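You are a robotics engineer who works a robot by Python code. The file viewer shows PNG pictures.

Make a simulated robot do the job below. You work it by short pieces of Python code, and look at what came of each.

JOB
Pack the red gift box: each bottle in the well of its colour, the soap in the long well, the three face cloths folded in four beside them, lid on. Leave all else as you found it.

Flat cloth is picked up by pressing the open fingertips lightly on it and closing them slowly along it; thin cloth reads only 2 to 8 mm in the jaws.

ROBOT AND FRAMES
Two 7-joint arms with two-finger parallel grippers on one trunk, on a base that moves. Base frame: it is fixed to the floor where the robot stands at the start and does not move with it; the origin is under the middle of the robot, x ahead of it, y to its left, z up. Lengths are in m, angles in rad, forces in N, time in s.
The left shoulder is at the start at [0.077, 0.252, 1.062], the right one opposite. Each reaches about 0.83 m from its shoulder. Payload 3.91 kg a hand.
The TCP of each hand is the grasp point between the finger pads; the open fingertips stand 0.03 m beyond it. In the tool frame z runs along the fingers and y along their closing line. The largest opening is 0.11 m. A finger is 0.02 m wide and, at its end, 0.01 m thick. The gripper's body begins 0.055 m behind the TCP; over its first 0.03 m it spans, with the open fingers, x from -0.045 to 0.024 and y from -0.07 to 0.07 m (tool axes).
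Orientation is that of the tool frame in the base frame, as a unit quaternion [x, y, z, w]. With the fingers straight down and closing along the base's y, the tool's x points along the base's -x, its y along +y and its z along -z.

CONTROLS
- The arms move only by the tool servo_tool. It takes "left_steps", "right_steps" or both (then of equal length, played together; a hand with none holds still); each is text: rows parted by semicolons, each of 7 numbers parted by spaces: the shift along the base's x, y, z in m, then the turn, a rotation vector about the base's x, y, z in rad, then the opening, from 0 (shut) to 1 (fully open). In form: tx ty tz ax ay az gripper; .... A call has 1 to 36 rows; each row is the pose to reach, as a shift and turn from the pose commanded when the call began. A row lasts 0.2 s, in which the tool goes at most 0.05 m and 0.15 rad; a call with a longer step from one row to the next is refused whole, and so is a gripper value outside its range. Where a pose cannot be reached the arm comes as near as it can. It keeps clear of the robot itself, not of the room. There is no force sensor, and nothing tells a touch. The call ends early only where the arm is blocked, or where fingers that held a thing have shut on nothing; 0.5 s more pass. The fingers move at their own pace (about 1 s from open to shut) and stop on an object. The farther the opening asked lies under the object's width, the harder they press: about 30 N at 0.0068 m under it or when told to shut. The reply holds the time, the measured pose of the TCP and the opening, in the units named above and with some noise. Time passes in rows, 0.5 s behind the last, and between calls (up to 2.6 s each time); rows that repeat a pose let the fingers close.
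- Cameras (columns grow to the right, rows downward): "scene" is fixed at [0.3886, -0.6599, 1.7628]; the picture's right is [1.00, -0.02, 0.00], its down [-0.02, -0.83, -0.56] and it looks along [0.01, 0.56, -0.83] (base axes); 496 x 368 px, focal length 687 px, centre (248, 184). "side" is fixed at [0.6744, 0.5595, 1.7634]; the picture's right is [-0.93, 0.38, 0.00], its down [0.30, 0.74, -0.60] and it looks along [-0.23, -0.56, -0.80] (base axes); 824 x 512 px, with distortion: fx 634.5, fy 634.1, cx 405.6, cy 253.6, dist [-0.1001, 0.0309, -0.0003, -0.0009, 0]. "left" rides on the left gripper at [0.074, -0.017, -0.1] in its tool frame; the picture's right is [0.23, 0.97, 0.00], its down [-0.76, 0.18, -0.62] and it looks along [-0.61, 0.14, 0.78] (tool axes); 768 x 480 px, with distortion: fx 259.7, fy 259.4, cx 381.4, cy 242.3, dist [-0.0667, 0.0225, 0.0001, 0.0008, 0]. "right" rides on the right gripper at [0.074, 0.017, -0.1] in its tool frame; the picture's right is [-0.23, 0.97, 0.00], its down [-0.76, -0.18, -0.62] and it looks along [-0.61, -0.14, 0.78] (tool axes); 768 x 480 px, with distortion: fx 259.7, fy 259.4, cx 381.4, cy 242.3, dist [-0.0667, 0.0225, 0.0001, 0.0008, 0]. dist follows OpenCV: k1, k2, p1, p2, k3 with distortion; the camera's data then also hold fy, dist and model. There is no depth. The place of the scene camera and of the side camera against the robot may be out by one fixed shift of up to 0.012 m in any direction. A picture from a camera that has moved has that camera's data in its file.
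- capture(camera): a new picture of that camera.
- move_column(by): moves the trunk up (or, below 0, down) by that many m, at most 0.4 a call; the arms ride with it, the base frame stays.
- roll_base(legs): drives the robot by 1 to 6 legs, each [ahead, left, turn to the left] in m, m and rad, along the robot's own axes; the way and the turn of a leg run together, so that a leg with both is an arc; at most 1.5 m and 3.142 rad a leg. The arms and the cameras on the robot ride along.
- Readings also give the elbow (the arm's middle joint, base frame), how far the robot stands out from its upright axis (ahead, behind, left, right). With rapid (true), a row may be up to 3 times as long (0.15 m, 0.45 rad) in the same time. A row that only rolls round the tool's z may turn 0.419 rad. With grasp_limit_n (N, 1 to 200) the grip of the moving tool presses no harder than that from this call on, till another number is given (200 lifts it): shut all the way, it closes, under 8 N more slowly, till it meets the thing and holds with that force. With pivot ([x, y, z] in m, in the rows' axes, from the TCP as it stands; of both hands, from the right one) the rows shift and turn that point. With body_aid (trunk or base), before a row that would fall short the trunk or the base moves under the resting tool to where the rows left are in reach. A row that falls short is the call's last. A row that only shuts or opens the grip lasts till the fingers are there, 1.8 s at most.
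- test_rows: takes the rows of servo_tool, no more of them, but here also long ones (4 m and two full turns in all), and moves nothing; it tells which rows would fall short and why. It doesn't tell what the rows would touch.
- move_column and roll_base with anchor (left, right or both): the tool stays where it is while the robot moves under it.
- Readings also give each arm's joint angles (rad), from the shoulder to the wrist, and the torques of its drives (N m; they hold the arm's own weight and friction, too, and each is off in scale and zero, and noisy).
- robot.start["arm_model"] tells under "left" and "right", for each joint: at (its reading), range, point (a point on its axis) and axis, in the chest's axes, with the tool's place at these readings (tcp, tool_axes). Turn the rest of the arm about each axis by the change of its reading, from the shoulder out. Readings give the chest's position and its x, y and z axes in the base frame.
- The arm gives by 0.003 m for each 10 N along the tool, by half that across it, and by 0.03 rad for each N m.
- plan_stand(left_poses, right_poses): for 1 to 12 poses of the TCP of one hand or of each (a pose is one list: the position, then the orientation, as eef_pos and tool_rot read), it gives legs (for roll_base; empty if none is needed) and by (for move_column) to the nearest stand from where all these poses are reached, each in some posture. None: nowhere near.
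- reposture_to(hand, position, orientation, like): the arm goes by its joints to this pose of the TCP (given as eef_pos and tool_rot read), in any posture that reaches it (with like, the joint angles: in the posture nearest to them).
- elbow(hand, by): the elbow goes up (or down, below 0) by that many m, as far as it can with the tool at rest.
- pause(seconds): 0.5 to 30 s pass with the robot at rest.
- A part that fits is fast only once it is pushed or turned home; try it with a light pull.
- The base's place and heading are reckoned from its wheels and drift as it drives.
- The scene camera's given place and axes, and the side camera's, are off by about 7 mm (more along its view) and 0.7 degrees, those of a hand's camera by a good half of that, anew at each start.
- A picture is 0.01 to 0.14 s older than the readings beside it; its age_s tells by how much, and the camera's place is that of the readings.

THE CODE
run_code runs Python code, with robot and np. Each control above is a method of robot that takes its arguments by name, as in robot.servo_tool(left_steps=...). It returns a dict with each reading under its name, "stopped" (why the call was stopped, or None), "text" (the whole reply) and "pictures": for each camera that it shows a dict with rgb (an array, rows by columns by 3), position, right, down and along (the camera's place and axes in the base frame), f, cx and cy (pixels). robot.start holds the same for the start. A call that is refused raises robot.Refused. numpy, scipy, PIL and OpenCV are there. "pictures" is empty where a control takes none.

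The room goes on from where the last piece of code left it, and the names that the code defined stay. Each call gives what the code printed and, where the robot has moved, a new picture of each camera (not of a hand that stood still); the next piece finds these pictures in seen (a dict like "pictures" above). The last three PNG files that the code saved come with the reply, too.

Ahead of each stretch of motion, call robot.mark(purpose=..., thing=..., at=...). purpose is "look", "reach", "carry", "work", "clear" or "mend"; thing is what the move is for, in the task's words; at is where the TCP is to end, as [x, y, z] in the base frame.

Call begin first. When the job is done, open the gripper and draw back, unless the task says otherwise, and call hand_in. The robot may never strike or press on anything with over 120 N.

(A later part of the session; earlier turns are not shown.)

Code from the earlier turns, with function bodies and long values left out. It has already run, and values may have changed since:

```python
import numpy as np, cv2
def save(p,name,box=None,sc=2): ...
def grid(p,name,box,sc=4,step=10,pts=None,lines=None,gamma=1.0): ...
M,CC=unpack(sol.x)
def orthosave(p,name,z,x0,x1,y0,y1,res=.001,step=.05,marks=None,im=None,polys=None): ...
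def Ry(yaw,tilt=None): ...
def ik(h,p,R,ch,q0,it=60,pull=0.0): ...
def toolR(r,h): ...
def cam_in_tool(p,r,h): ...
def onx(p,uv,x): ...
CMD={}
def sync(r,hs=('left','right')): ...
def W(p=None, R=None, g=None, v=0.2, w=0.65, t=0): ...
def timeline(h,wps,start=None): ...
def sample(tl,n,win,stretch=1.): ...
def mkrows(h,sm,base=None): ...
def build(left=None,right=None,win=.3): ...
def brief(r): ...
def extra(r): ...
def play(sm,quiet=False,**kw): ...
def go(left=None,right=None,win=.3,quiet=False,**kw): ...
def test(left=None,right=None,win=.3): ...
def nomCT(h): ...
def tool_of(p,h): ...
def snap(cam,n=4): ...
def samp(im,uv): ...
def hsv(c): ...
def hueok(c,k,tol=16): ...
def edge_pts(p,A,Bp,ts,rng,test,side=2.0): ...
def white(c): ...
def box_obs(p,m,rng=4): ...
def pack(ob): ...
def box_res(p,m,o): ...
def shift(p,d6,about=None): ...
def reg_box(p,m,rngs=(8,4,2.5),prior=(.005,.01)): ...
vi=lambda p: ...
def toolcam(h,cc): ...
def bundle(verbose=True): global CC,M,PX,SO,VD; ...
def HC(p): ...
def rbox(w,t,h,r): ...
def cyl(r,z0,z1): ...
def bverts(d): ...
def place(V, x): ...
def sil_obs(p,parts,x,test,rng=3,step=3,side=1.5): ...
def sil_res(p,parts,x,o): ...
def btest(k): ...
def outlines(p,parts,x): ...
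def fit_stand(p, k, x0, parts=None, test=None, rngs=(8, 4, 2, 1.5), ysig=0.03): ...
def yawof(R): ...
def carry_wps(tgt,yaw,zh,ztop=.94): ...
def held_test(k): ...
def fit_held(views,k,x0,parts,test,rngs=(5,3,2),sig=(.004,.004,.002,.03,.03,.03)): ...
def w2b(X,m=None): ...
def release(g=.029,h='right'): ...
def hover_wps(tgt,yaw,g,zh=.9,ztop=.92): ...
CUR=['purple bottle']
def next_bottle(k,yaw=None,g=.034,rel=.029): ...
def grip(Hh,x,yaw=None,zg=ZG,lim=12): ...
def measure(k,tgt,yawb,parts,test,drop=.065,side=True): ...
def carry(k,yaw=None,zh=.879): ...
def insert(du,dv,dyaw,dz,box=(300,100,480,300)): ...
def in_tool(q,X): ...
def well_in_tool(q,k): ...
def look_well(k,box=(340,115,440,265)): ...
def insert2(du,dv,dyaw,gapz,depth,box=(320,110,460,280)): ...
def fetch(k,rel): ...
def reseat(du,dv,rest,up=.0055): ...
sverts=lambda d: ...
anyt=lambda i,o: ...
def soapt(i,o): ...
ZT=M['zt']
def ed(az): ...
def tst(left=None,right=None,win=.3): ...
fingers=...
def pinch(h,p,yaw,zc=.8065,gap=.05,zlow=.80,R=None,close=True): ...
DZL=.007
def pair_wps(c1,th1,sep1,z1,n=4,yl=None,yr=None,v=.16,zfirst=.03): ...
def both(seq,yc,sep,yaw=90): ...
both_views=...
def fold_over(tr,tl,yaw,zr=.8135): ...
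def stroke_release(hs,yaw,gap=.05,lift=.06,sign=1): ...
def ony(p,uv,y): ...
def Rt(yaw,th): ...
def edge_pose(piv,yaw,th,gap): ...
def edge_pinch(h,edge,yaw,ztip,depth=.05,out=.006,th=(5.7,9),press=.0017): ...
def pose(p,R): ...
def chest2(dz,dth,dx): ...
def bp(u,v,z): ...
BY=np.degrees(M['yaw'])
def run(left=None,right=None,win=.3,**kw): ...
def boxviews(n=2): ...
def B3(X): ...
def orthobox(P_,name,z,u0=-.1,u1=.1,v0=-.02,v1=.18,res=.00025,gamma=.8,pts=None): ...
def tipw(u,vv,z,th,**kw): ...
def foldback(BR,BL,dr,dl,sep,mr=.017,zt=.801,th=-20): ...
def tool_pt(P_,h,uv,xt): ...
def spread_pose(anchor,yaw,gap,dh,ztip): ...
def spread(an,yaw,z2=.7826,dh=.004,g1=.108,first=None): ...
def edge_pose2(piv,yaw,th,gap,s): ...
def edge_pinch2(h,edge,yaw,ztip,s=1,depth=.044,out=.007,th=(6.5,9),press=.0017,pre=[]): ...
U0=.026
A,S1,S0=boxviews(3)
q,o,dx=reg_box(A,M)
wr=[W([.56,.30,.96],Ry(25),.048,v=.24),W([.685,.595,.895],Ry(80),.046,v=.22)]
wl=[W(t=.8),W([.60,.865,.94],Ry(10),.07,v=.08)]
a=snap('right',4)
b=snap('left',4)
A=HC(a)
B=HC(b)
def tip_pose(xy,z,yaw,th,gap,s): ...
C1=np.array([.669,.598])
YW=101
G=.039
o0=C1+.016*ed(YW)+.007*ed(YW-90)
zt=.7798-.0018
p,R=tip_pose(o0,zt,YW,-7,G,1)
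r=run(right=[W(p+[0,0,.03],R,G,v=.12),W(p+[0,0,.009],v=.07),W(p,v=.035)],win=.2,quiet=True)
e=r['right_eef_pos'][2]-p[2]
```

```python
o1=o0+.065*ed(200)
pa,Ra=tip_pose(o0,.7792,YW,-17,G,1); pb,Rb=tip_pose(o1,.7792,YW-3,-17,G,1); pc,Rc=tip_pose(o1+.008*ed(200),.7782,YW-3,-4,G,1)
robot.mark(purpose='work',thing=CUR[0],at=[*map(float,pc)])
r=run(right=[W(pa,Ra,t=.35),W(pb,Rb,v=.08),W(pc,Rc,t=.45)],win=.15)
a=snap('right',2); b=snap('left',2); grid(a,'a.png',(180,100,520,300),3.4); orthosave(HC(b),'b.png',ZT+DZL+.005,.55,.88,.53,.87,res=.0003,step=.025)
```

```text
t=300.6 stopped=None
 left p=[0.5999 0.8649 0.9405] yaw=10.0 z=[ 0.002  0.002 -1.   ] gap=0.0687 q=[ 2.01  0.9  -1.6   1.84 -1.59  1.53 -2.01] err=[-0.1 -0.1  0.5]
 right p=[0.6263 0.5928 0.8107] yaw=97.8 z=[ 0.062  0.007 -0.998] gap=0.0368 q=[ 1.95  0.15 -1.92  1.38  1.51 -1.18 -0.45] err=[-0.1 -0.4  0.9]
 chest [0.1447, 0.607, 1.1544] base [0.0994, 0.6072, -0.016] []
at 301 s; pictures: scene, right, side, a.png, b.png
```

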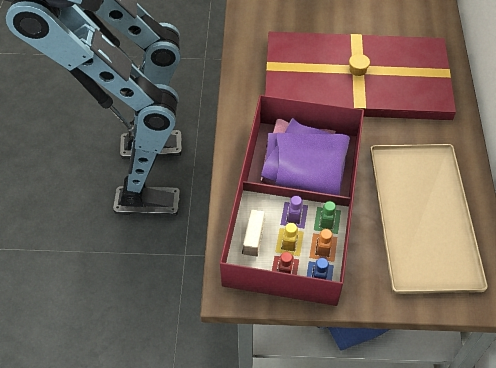

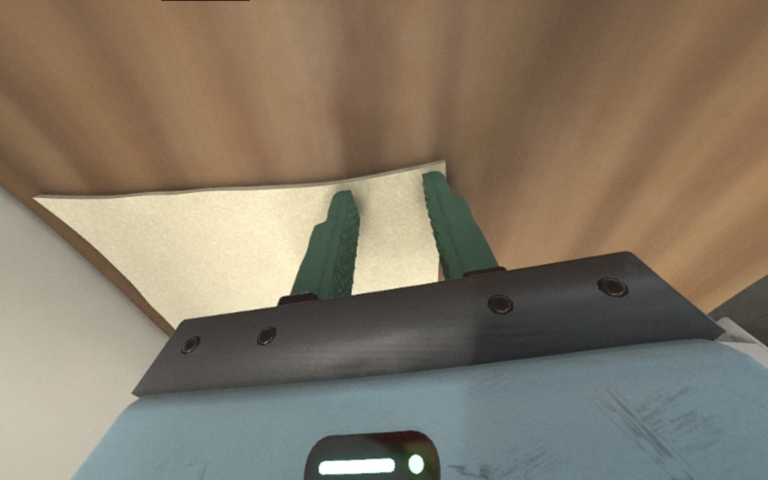

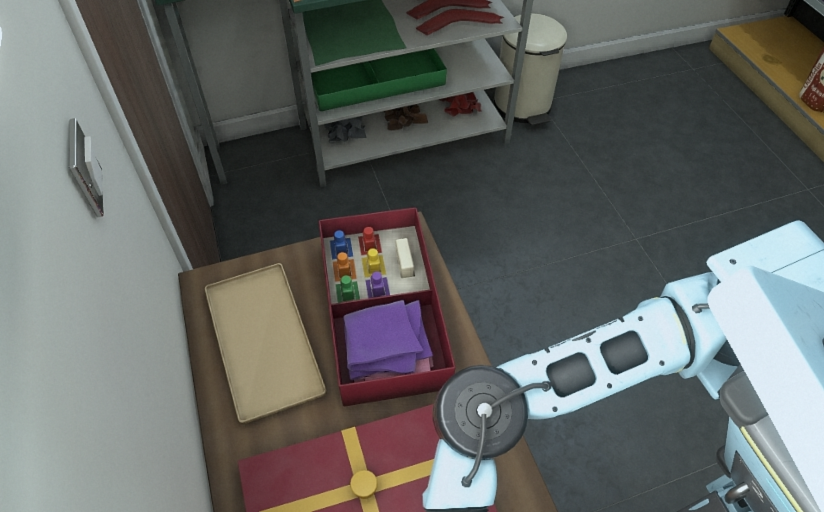

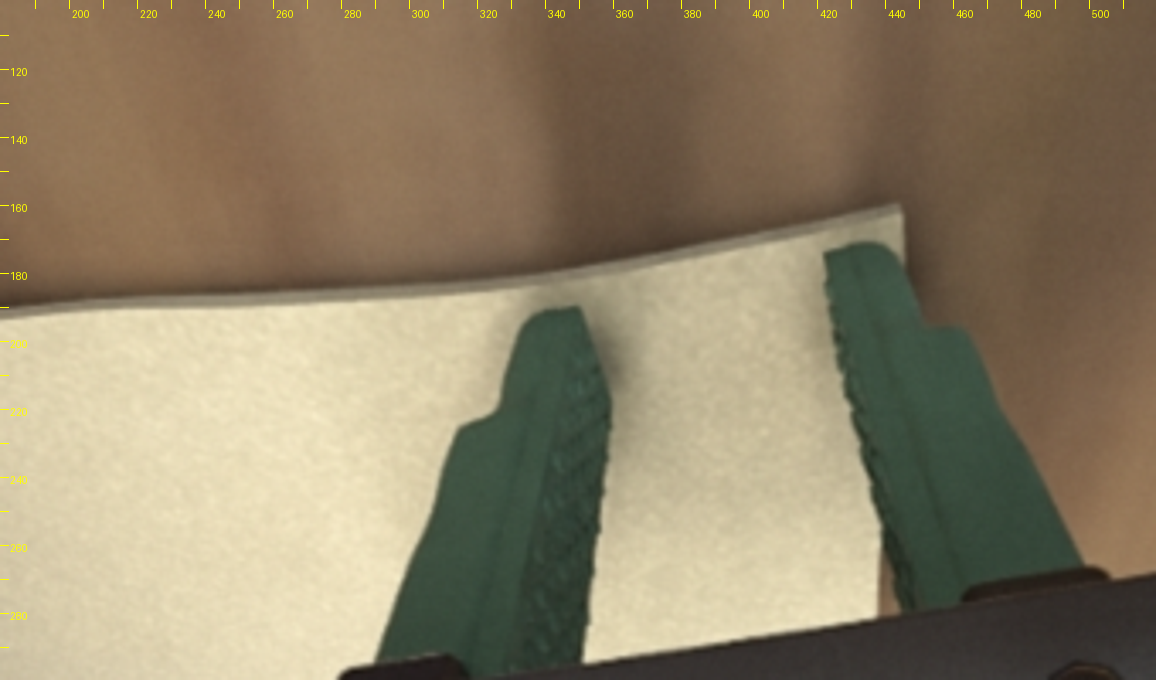

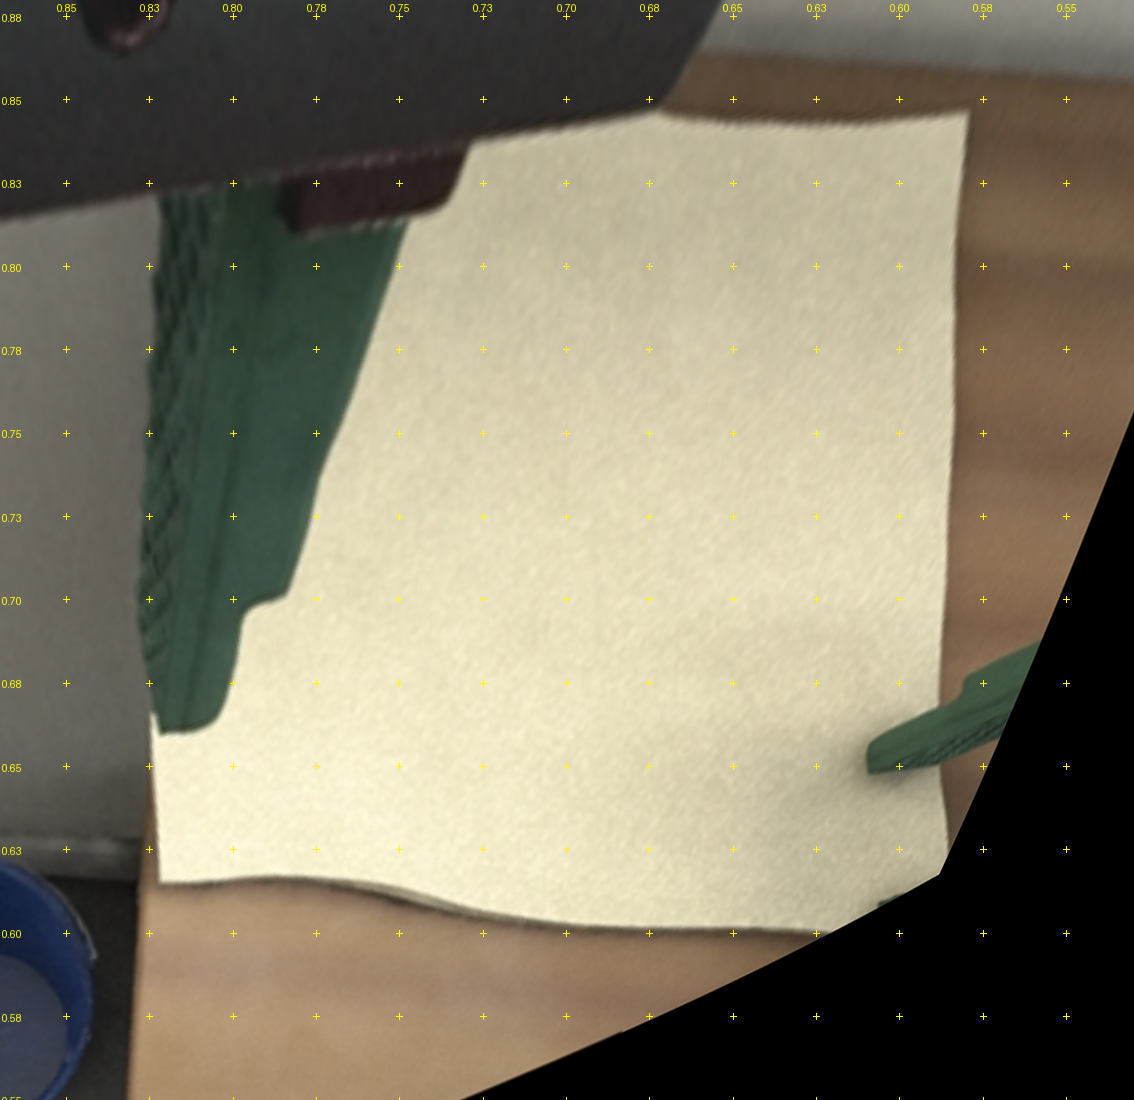

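```python
pr=CMD['right'][0]
C2=np.array([.6155,.822]); pl=C2+.016*ed(-88)+.0305*ed(2)
robot.mark(purpose='reach',thing=CUR[0],at=[*map(float,pl),.814])
r=run([W([*(pl+[-.01,.015]),.89],Ry(60),.05,v=.14,w=.7),W([*pl,.848],Ry(92),.038,v=.12,w=.7)],[W([pr[0],pr[1],.8085],Ry(98),t=.5)],win=.3)
b=snap('left',4); orthosave(HC(b),'b.png',ZT+DZL+.004,.57,.75,.70,.86,res=.0002,step=.02,polys=fingers(pl,92,.038))
```

```text
t=303.5 stopped=None
 left p=[0.6462 0.8069 0.8486] yaw=91.8 z=[-0.002  0.007 -1.   ] gap=0.0387 q=[ 1.84  0.65 -1.62  1.57 -1.72  1.41 -0.6 ] err=[-0.3 -0.2  0.6]
 right p=[0.6267 0.5929 0.8101] yaw=97.7 z=[ 0.    -0.003 -1.   ] gap=0.0395 q=[ 1.94  0.13 -1.92  1.31  1.58 -1.21 -0.52] err=[ 0.3 -0.3  1.6]
 chest [0.1446, 0.6071, 1.1549] base [0.0994, 0.6072, -0.016] []
at 303 s; pictures: scene, right, left, side, b.png
```

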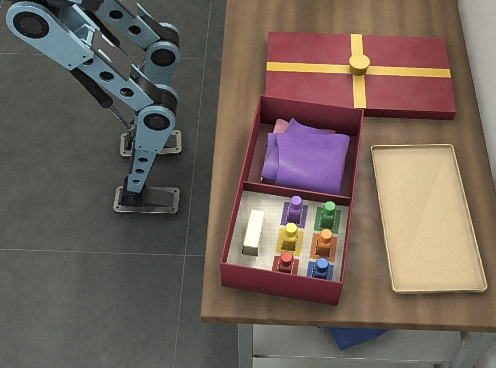

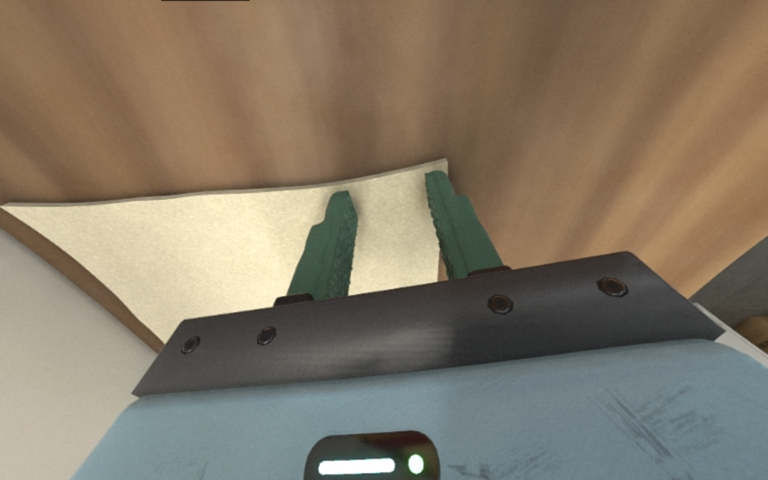

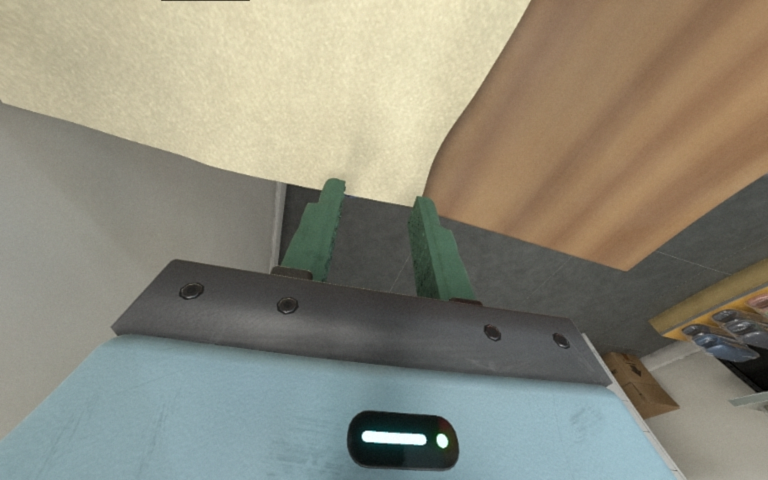

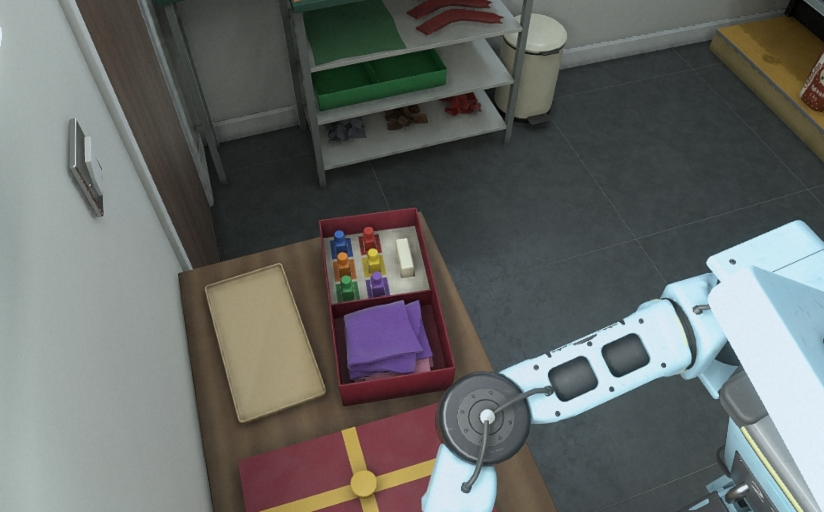

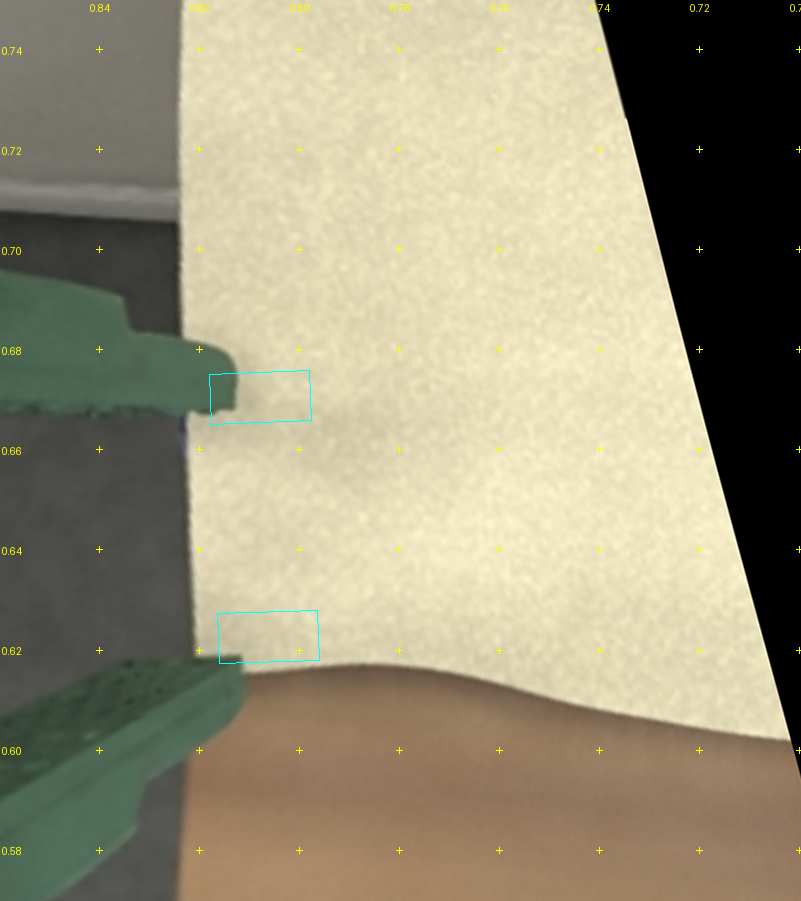

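```python
pl=pl+[0,-.002]
zc=.8140
r=go(left=[W([*pl,zc+.01],v=.08),W([*pl,zc],v=.035)],win=.2,quiet=True); e=r['left_eef_pos'][2]-zc; print(e)
while e<.001 and zc>.808:
    zc-=.002; r=go(left=[W([*pl,zc],t=.15)],win=0,quiet=True); e=r['left_eef_pos'][2]-zc; print(e)
zl=r['left_eef_pos'][2]-.002; pr=CMD['right'][0].copy(); pr[2]=r['right_eef_pos'][2]-.002
robot.mark(purpose='work',thing=CUR[0],at=[*map(float,pr)])
r=play({'left':[(np.r_[pl,zl],CMD['left'][1],g/.11) for g in(.022,0)],'right':[(pr,CMD['right'][1],g/.11) for g in(.022,0)]})
grid(snap('right',2),'a.png',(280,120,500,300),4); grid(snap('left',2),'b.png',(280,120,500,300),4)
```

```text
0.0029000000000000137
t=306.6 stopped=None
 left p=[0.6467 0.8046 0.817 ] yaw=91.6 z=[ 0.008  0.003 -1.   ] gap=0.0042 q=[ 1.8   0.63 -1.66  1.53 -1.75  1.34 -0.6 ] err=[ 0.2 -0.5  2.1]
 right p=[0.6262 0.593  0.8099] yaw=97.9 z=[-0.001 -0.002 -1.   ] gap=0.0041 q=[ 1.94  0.13 -1.92  1.31  1.58 -1.21 -0.52] err=[-0.2 -0.2  1.7]
 chest [0.1445, 0.6071, 1.1548] base [0.0994, 0.6072, -0.016] []
at 307 s; pictures: scene, right, left, side, a.png, b.png
```

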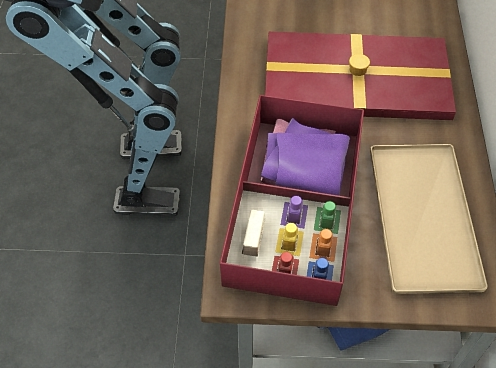

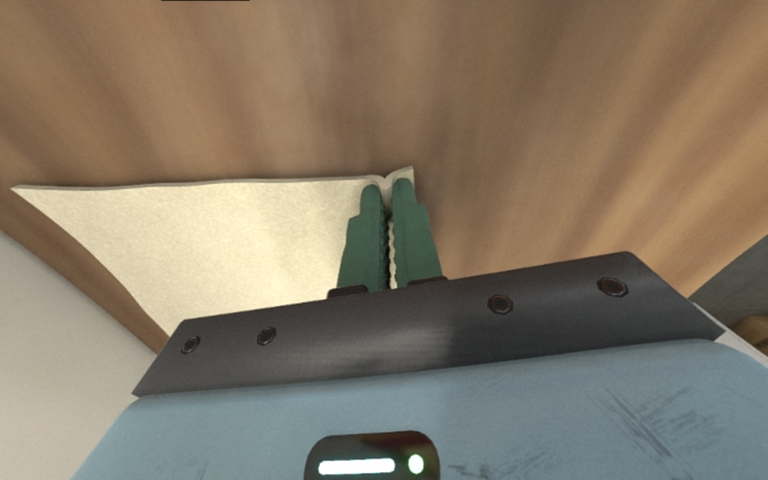

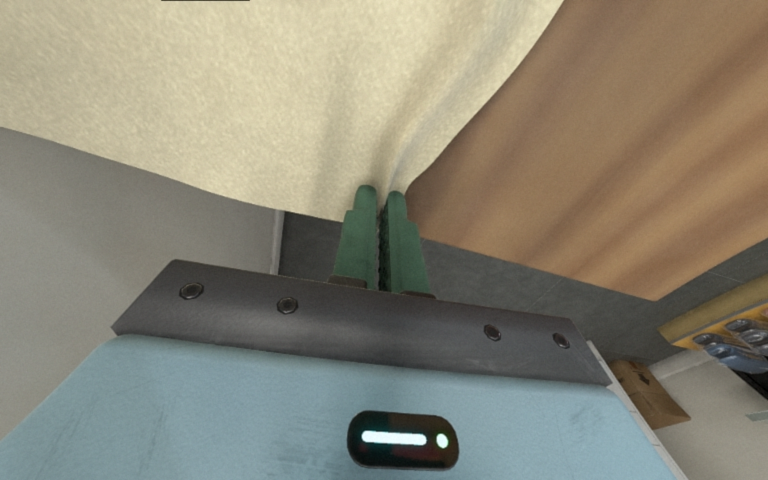

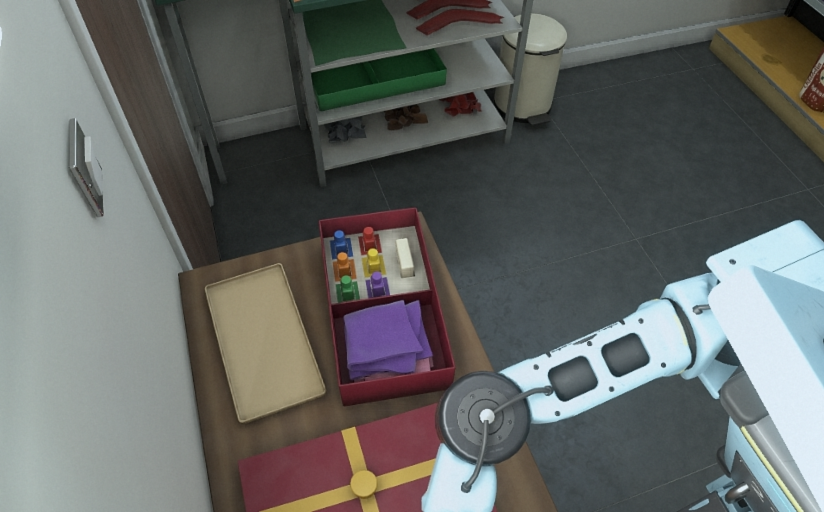

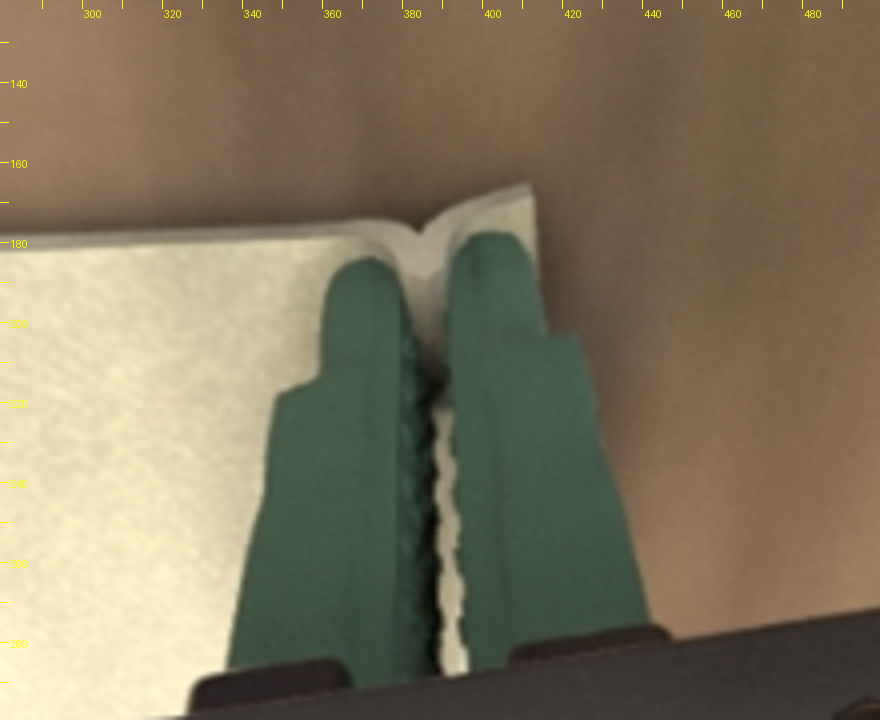

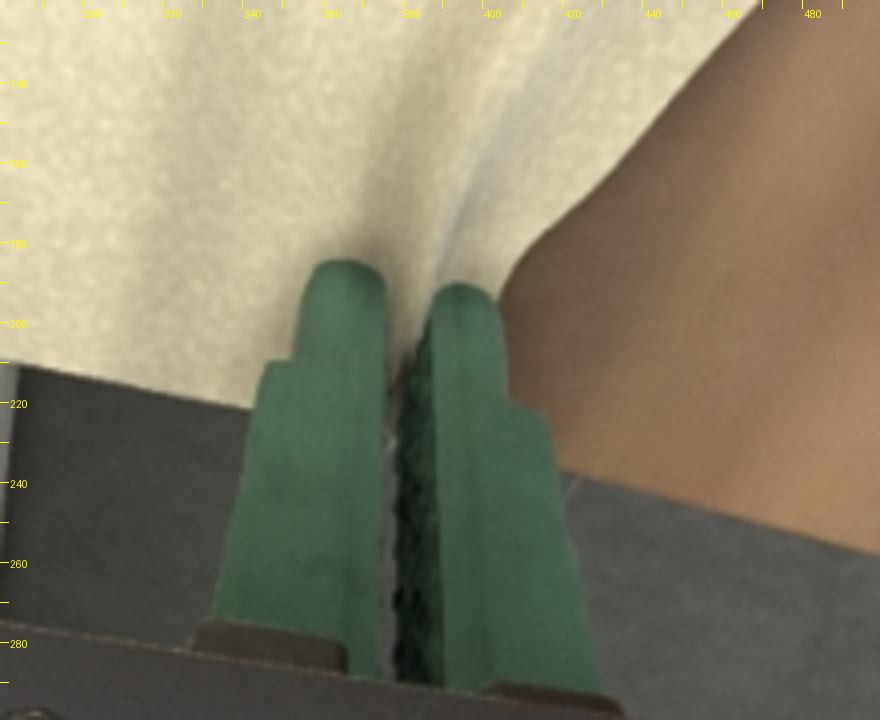

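```python
SEP=.212; YC=.567
def pairw(c,th,z,yl,yr,sep=SEP,**kw):
    e=ed(th)*sep/2; c=np.array(c); return W([*(c+e),z+DZL],Ry(yl),**kw),W([*(c-e),z],Ry(yr),**kw)
S=[pairw((.630,.69),85,.83,91,96,t=.4),pairw((.595,.605),88,.835,90,92,t=.7),pairw((.545,.569),90,.835,90,90,t=.5),pairw((.455,YC),90,.83,90,90,t=.7),pairw((.458,YC),90,.862,90,90,t=.35),pairw((.495,YC),90,.893,90,90,t=.5)]
robot.mark(purpose='carry',thing=CUR[0],at=[.495,YC-SEP/2,.893])
r=run([s[0] for s in S],[s[1] for s in S],win=.3)
a,b=both_views(.42,.70,.40,.74,res=.0003)
save(a,'c.png',sc=1.5)
```

```text
t=310.7 stopped=None
 left p=[0.4952 0.6733 0.9008] yaw=90.0 z=[ 0.     0.006 -1.   ] gap=0.0042 q=[ 1.89  0.47 -1.6   2.05 -1.72  1.55  0.03] err=[0.2 0.3 0.8]
 right p=[0.4955 0.4609 0.8936] yaw=89.8 z=[-0.006 -0.003 -1.   ] gap=0.0041 q=[ 2.19  0.65 -1.96  2.15  1.53 -1.26 -0.09] err=[ 0.5 -0.1  0.6]
 chest [0.145, 0.607, 1.1543] base [0.0994, 0.6072, -0.016] []
at 311 s; pictures: scene, right, left, side, a.png, b.png, c.png
```

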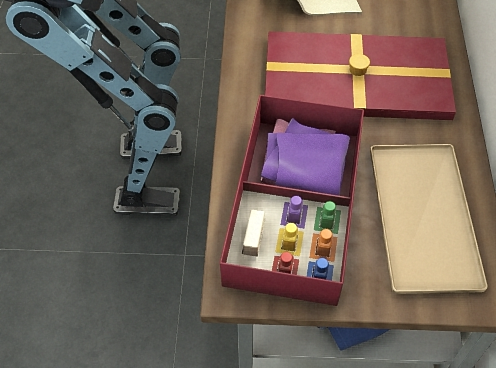

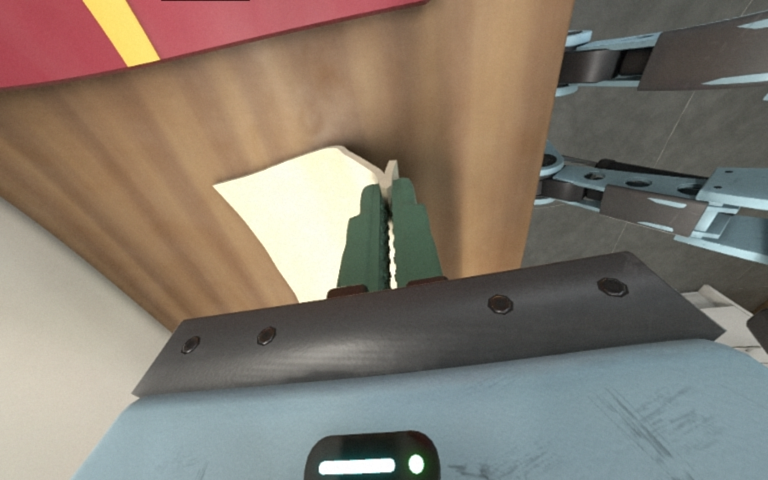

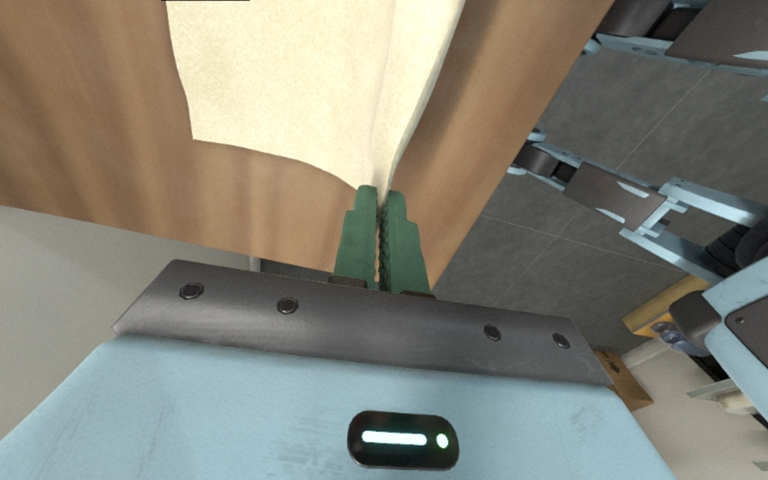

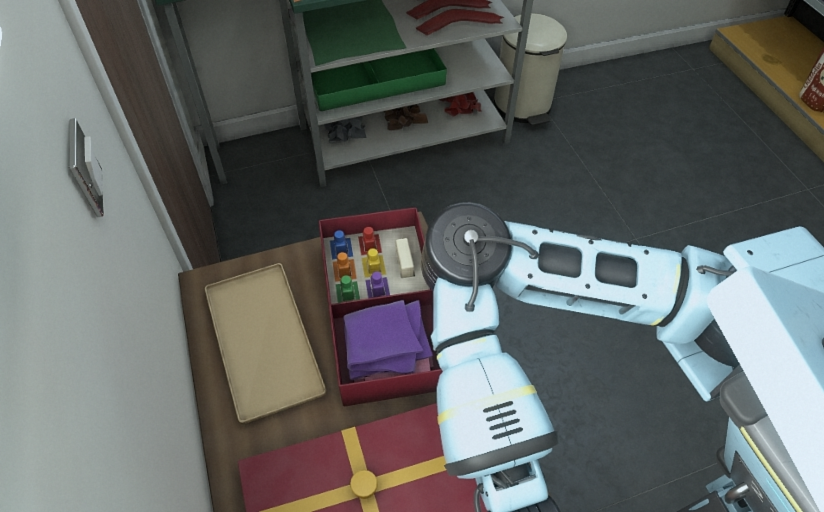

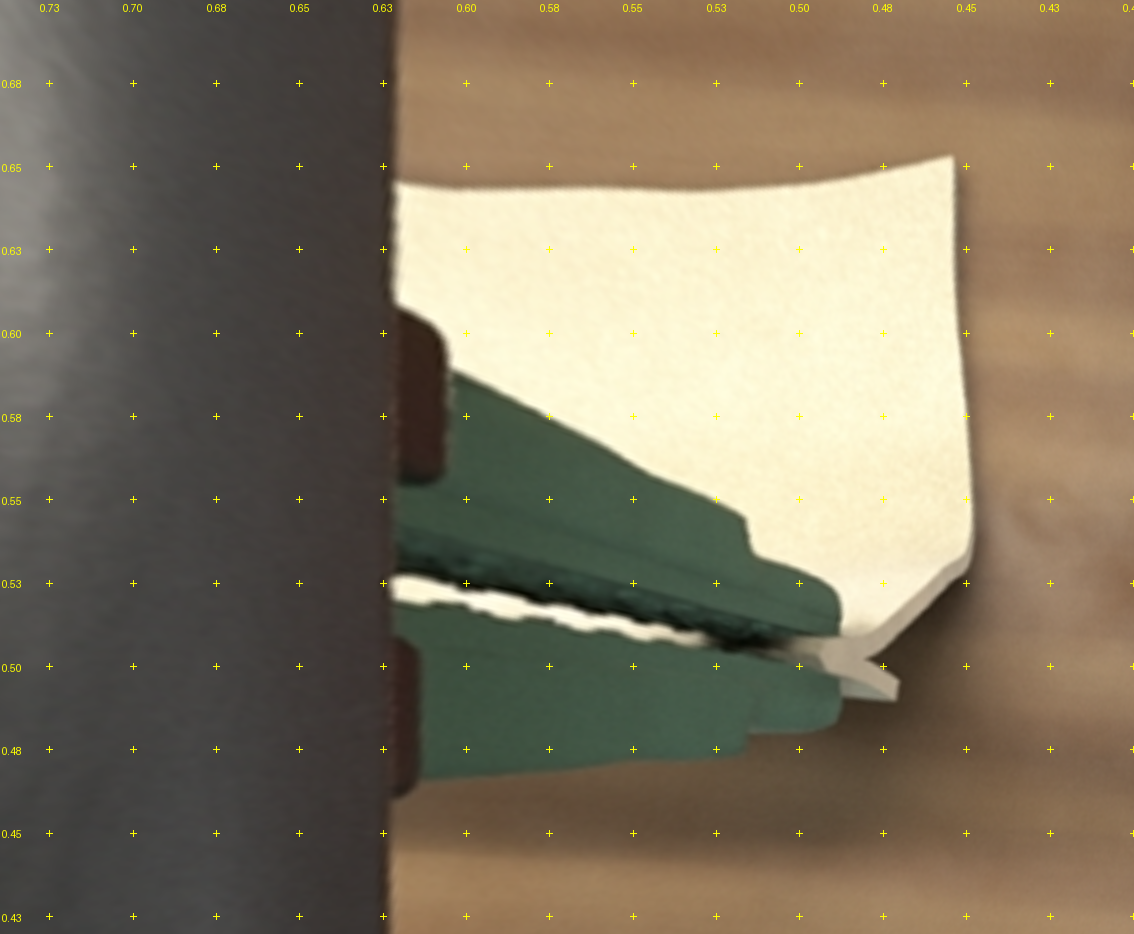

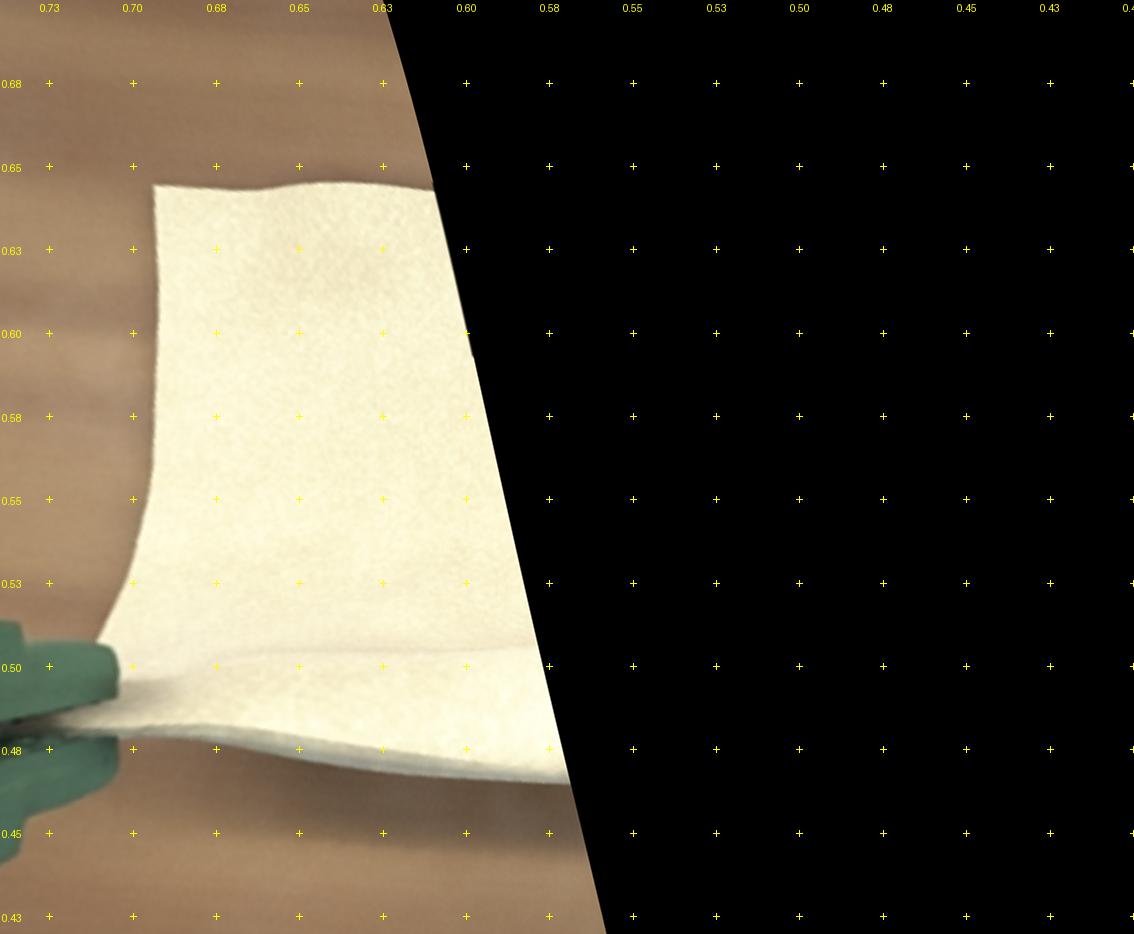

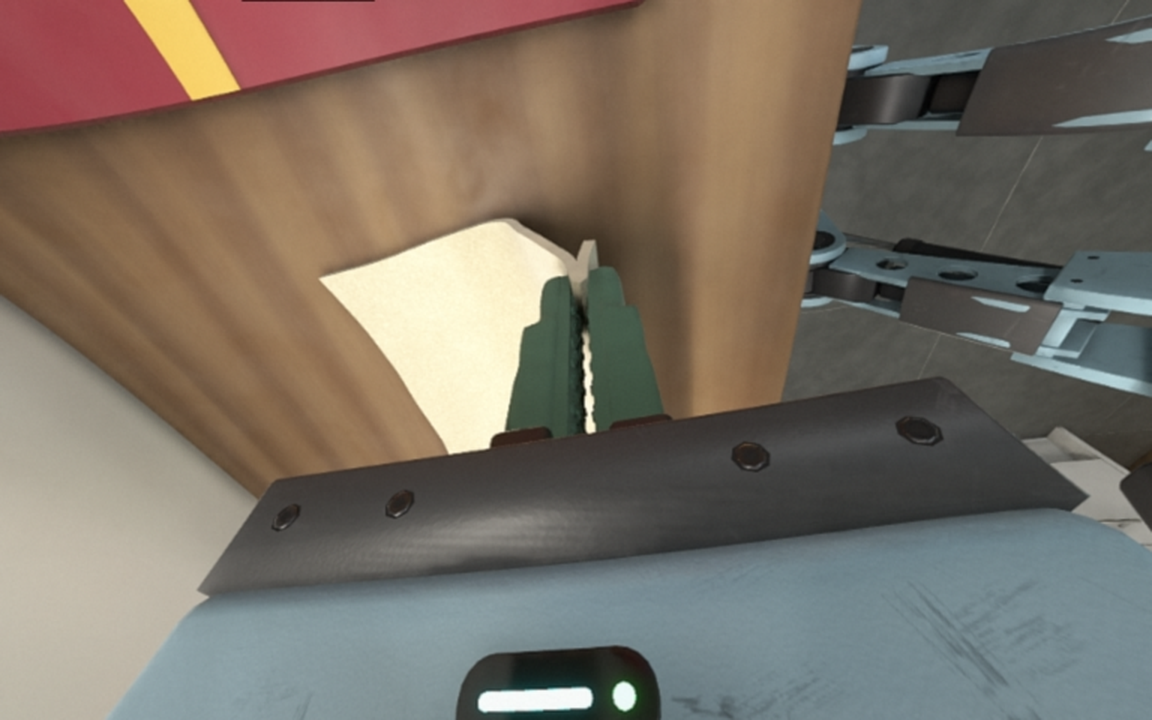

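```python
def fold_to(tr,tl,yaw,th,zt=.801):
    out={}
    for h,T,dz in(('right',np.array(tr),0),('left',np.array(tl),DZL)):
        p0,R0,_=CMD[h]; tip0=p0+R0.apply([0,0,.03]); y0=yawof(R0); ws=[]
        for f,fz in((.33,.15),(.72,.58),(1,1)):
            R=Rt(y0+(yaw-y0)*f,th*f); tip=np.r_[tip0[:2]+(T-tip0[:2])*f,tip0[2]+(zt+dz-tip0[2])*fz]
            ws.append(W(tip-R.apply([0,0,.03]),R,t=.5))
        out[h]=ws
    return out['left'],out['right']
wl,wr=fold_to((.595,.466),(.596,.678),90,22)
robot.mark(purpose='work',thing=CUR[0],at=[*map(float,wr[-1]['p'])])
r=run(wl,wr,win=.3)
a,b=both_views(.47,.70,.40,.74,res=.0003)
save(a,'c.png',sc=1.5)
```

```text
t=313.4 stopped=None
 left p=[0.6066 0.6777 0.8366] yaw=90.1 z=[-0.374  0.007 -0.928] gap=0.0041 q=[ 1.78  0.26 -1.58  1.22 -1.46  1.64 -0.6 ] err=[-0.6 -0.3  0.8]
 right p=[0.6069 0.4657 0.8293] yaw=89.7 z=[-0.375  0.001 -0.927] gap=0.0041 q=[ 1.96  0.37 -1.91  1.29  1.92 -1.45 -0.73] err=[ 0.7 -0.3  0.5]
 chest [0.1448, 0.607, 1.154] base [0.0994, 0.6072, -0.016] []
at 313 s; pictures: scene, right, left, side, a.png, b.png, c.png
```

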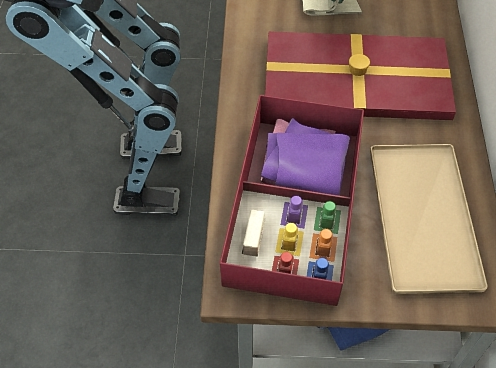

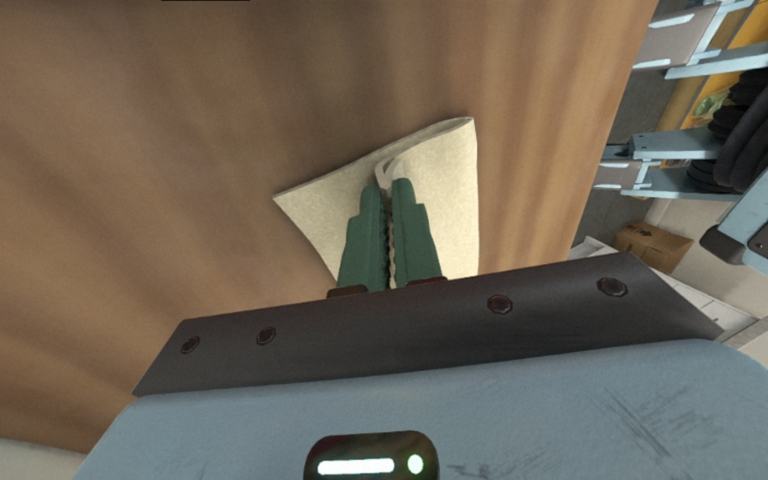

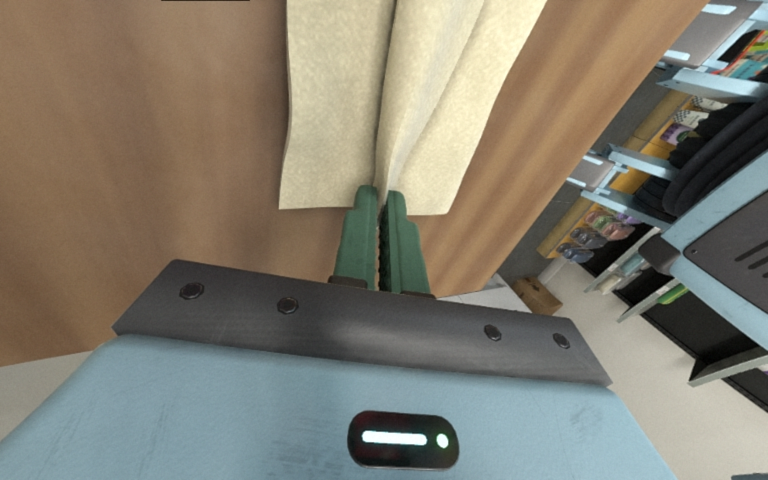

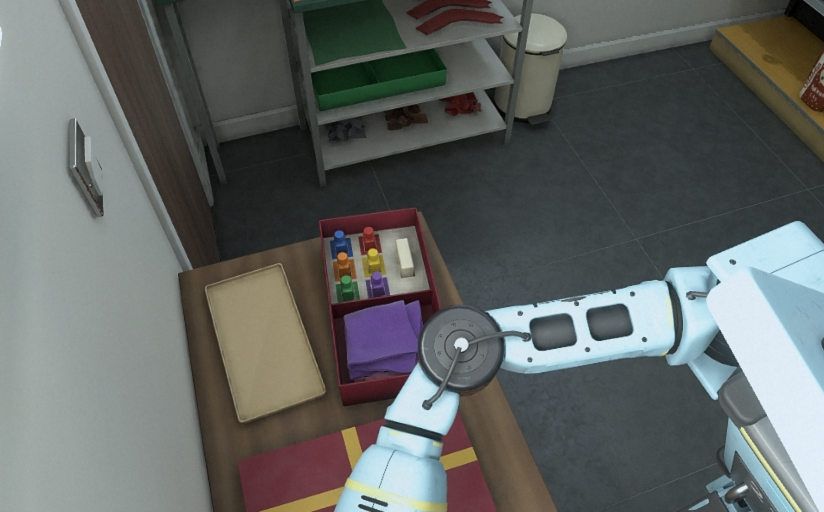

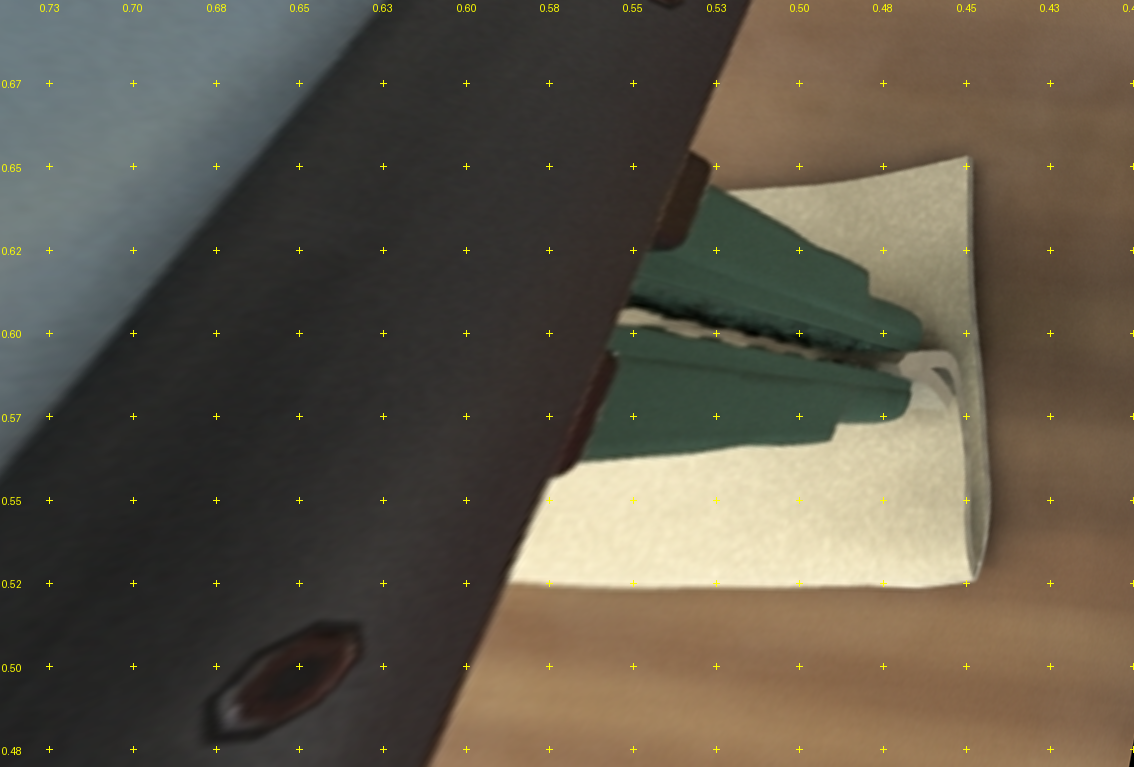

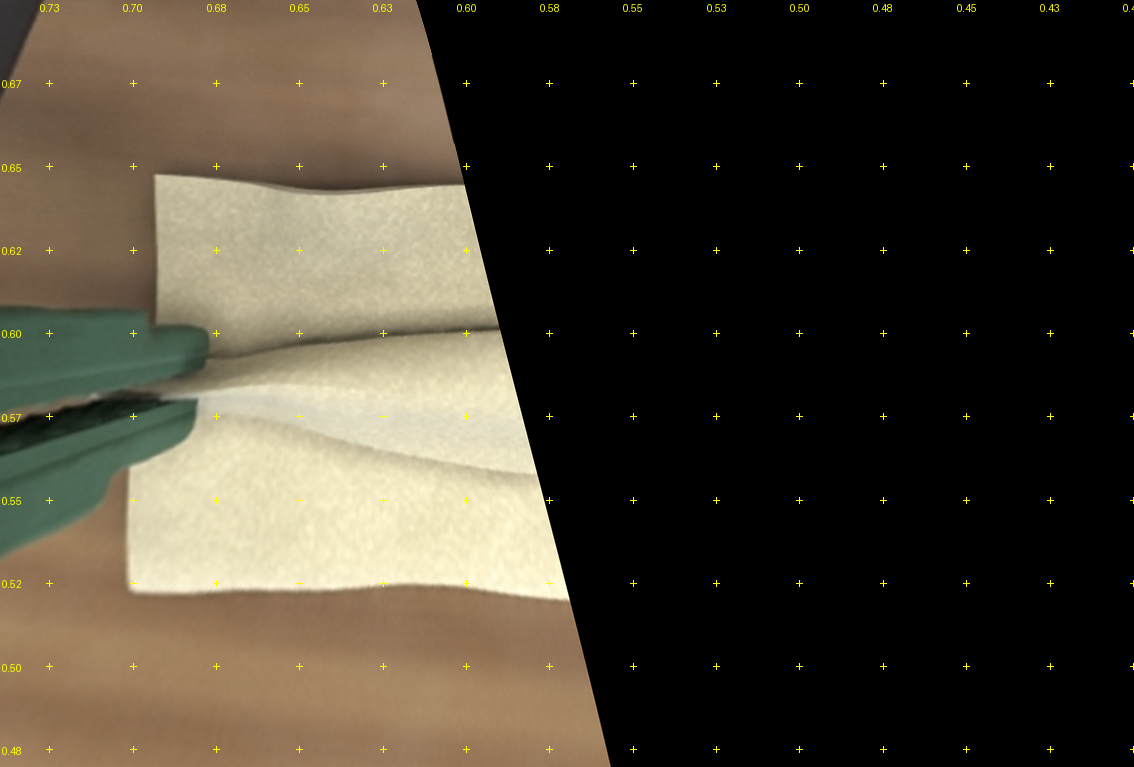

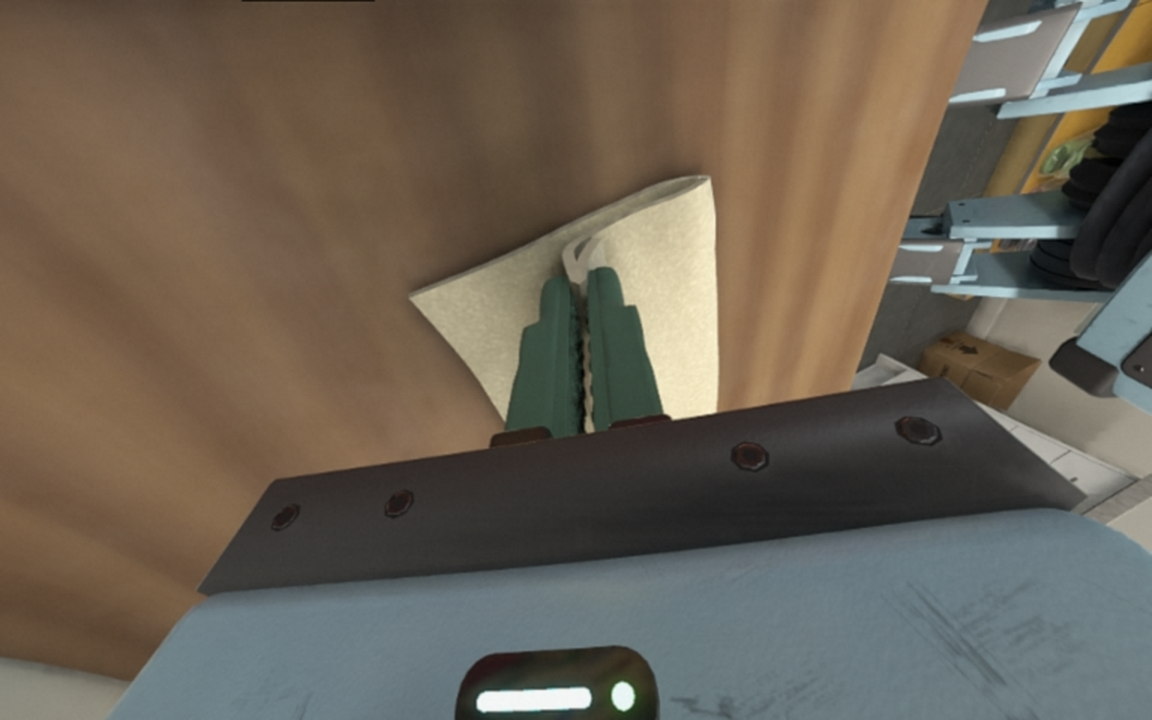

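```python
pl,Rl,_=CMD['left']; pr,Rr,_=CMD['right']
robot.mark(purpose='clear',thing=CUR[0],at=[*map(float,pr+[0,0,.06])])
wl=[W(pl+[.004,0,.002],g=.05,t=.6),W(pl+[.016,.002,.025],t=.4),W(pl+[.005,.012,.06],Ry(80),t=.6)]
wr=[W(pr+[.004,0,.002],g=.05,t=.6),W(pr+[.016,-.002,.025],t=.4),W(pr+[.005,-.005,.06],Ry(80),t=.6)]
r=run(wl,wr,win=.15)
a,b=both_views(.47,.70,.40,.74,res=.0003)
save(a,'c.png',sc=1.5)
```

```text
t=316.2 stopped=None
 left p=[0.6118 0.6895 0.896 ] yaw=79.9 z=[ 0.005  0.007 -1.   ] gap=0.0501 q=[ 1.92  0.43 -1.61  1.64 -1.68  1.5  -0.52] err=[-0.4 -0.5  0.2]
 right p=[0.6109 0.4609 0.8896] yaw=79.7 z=[-0.004 -0.001 -1.   ] gap=0.0501 q=[ 2.15  0.52 -1.94  1.7   1.65 -1.25 -0.26] err=[-0.3 -0.1  0.8]
 chest [0.1451, 0.607, 1.1541] base [0.0994, 0.6072, -0.016] []
at 316 s; pictures: scene, right, left, side, a.png, b.png, c.png
```

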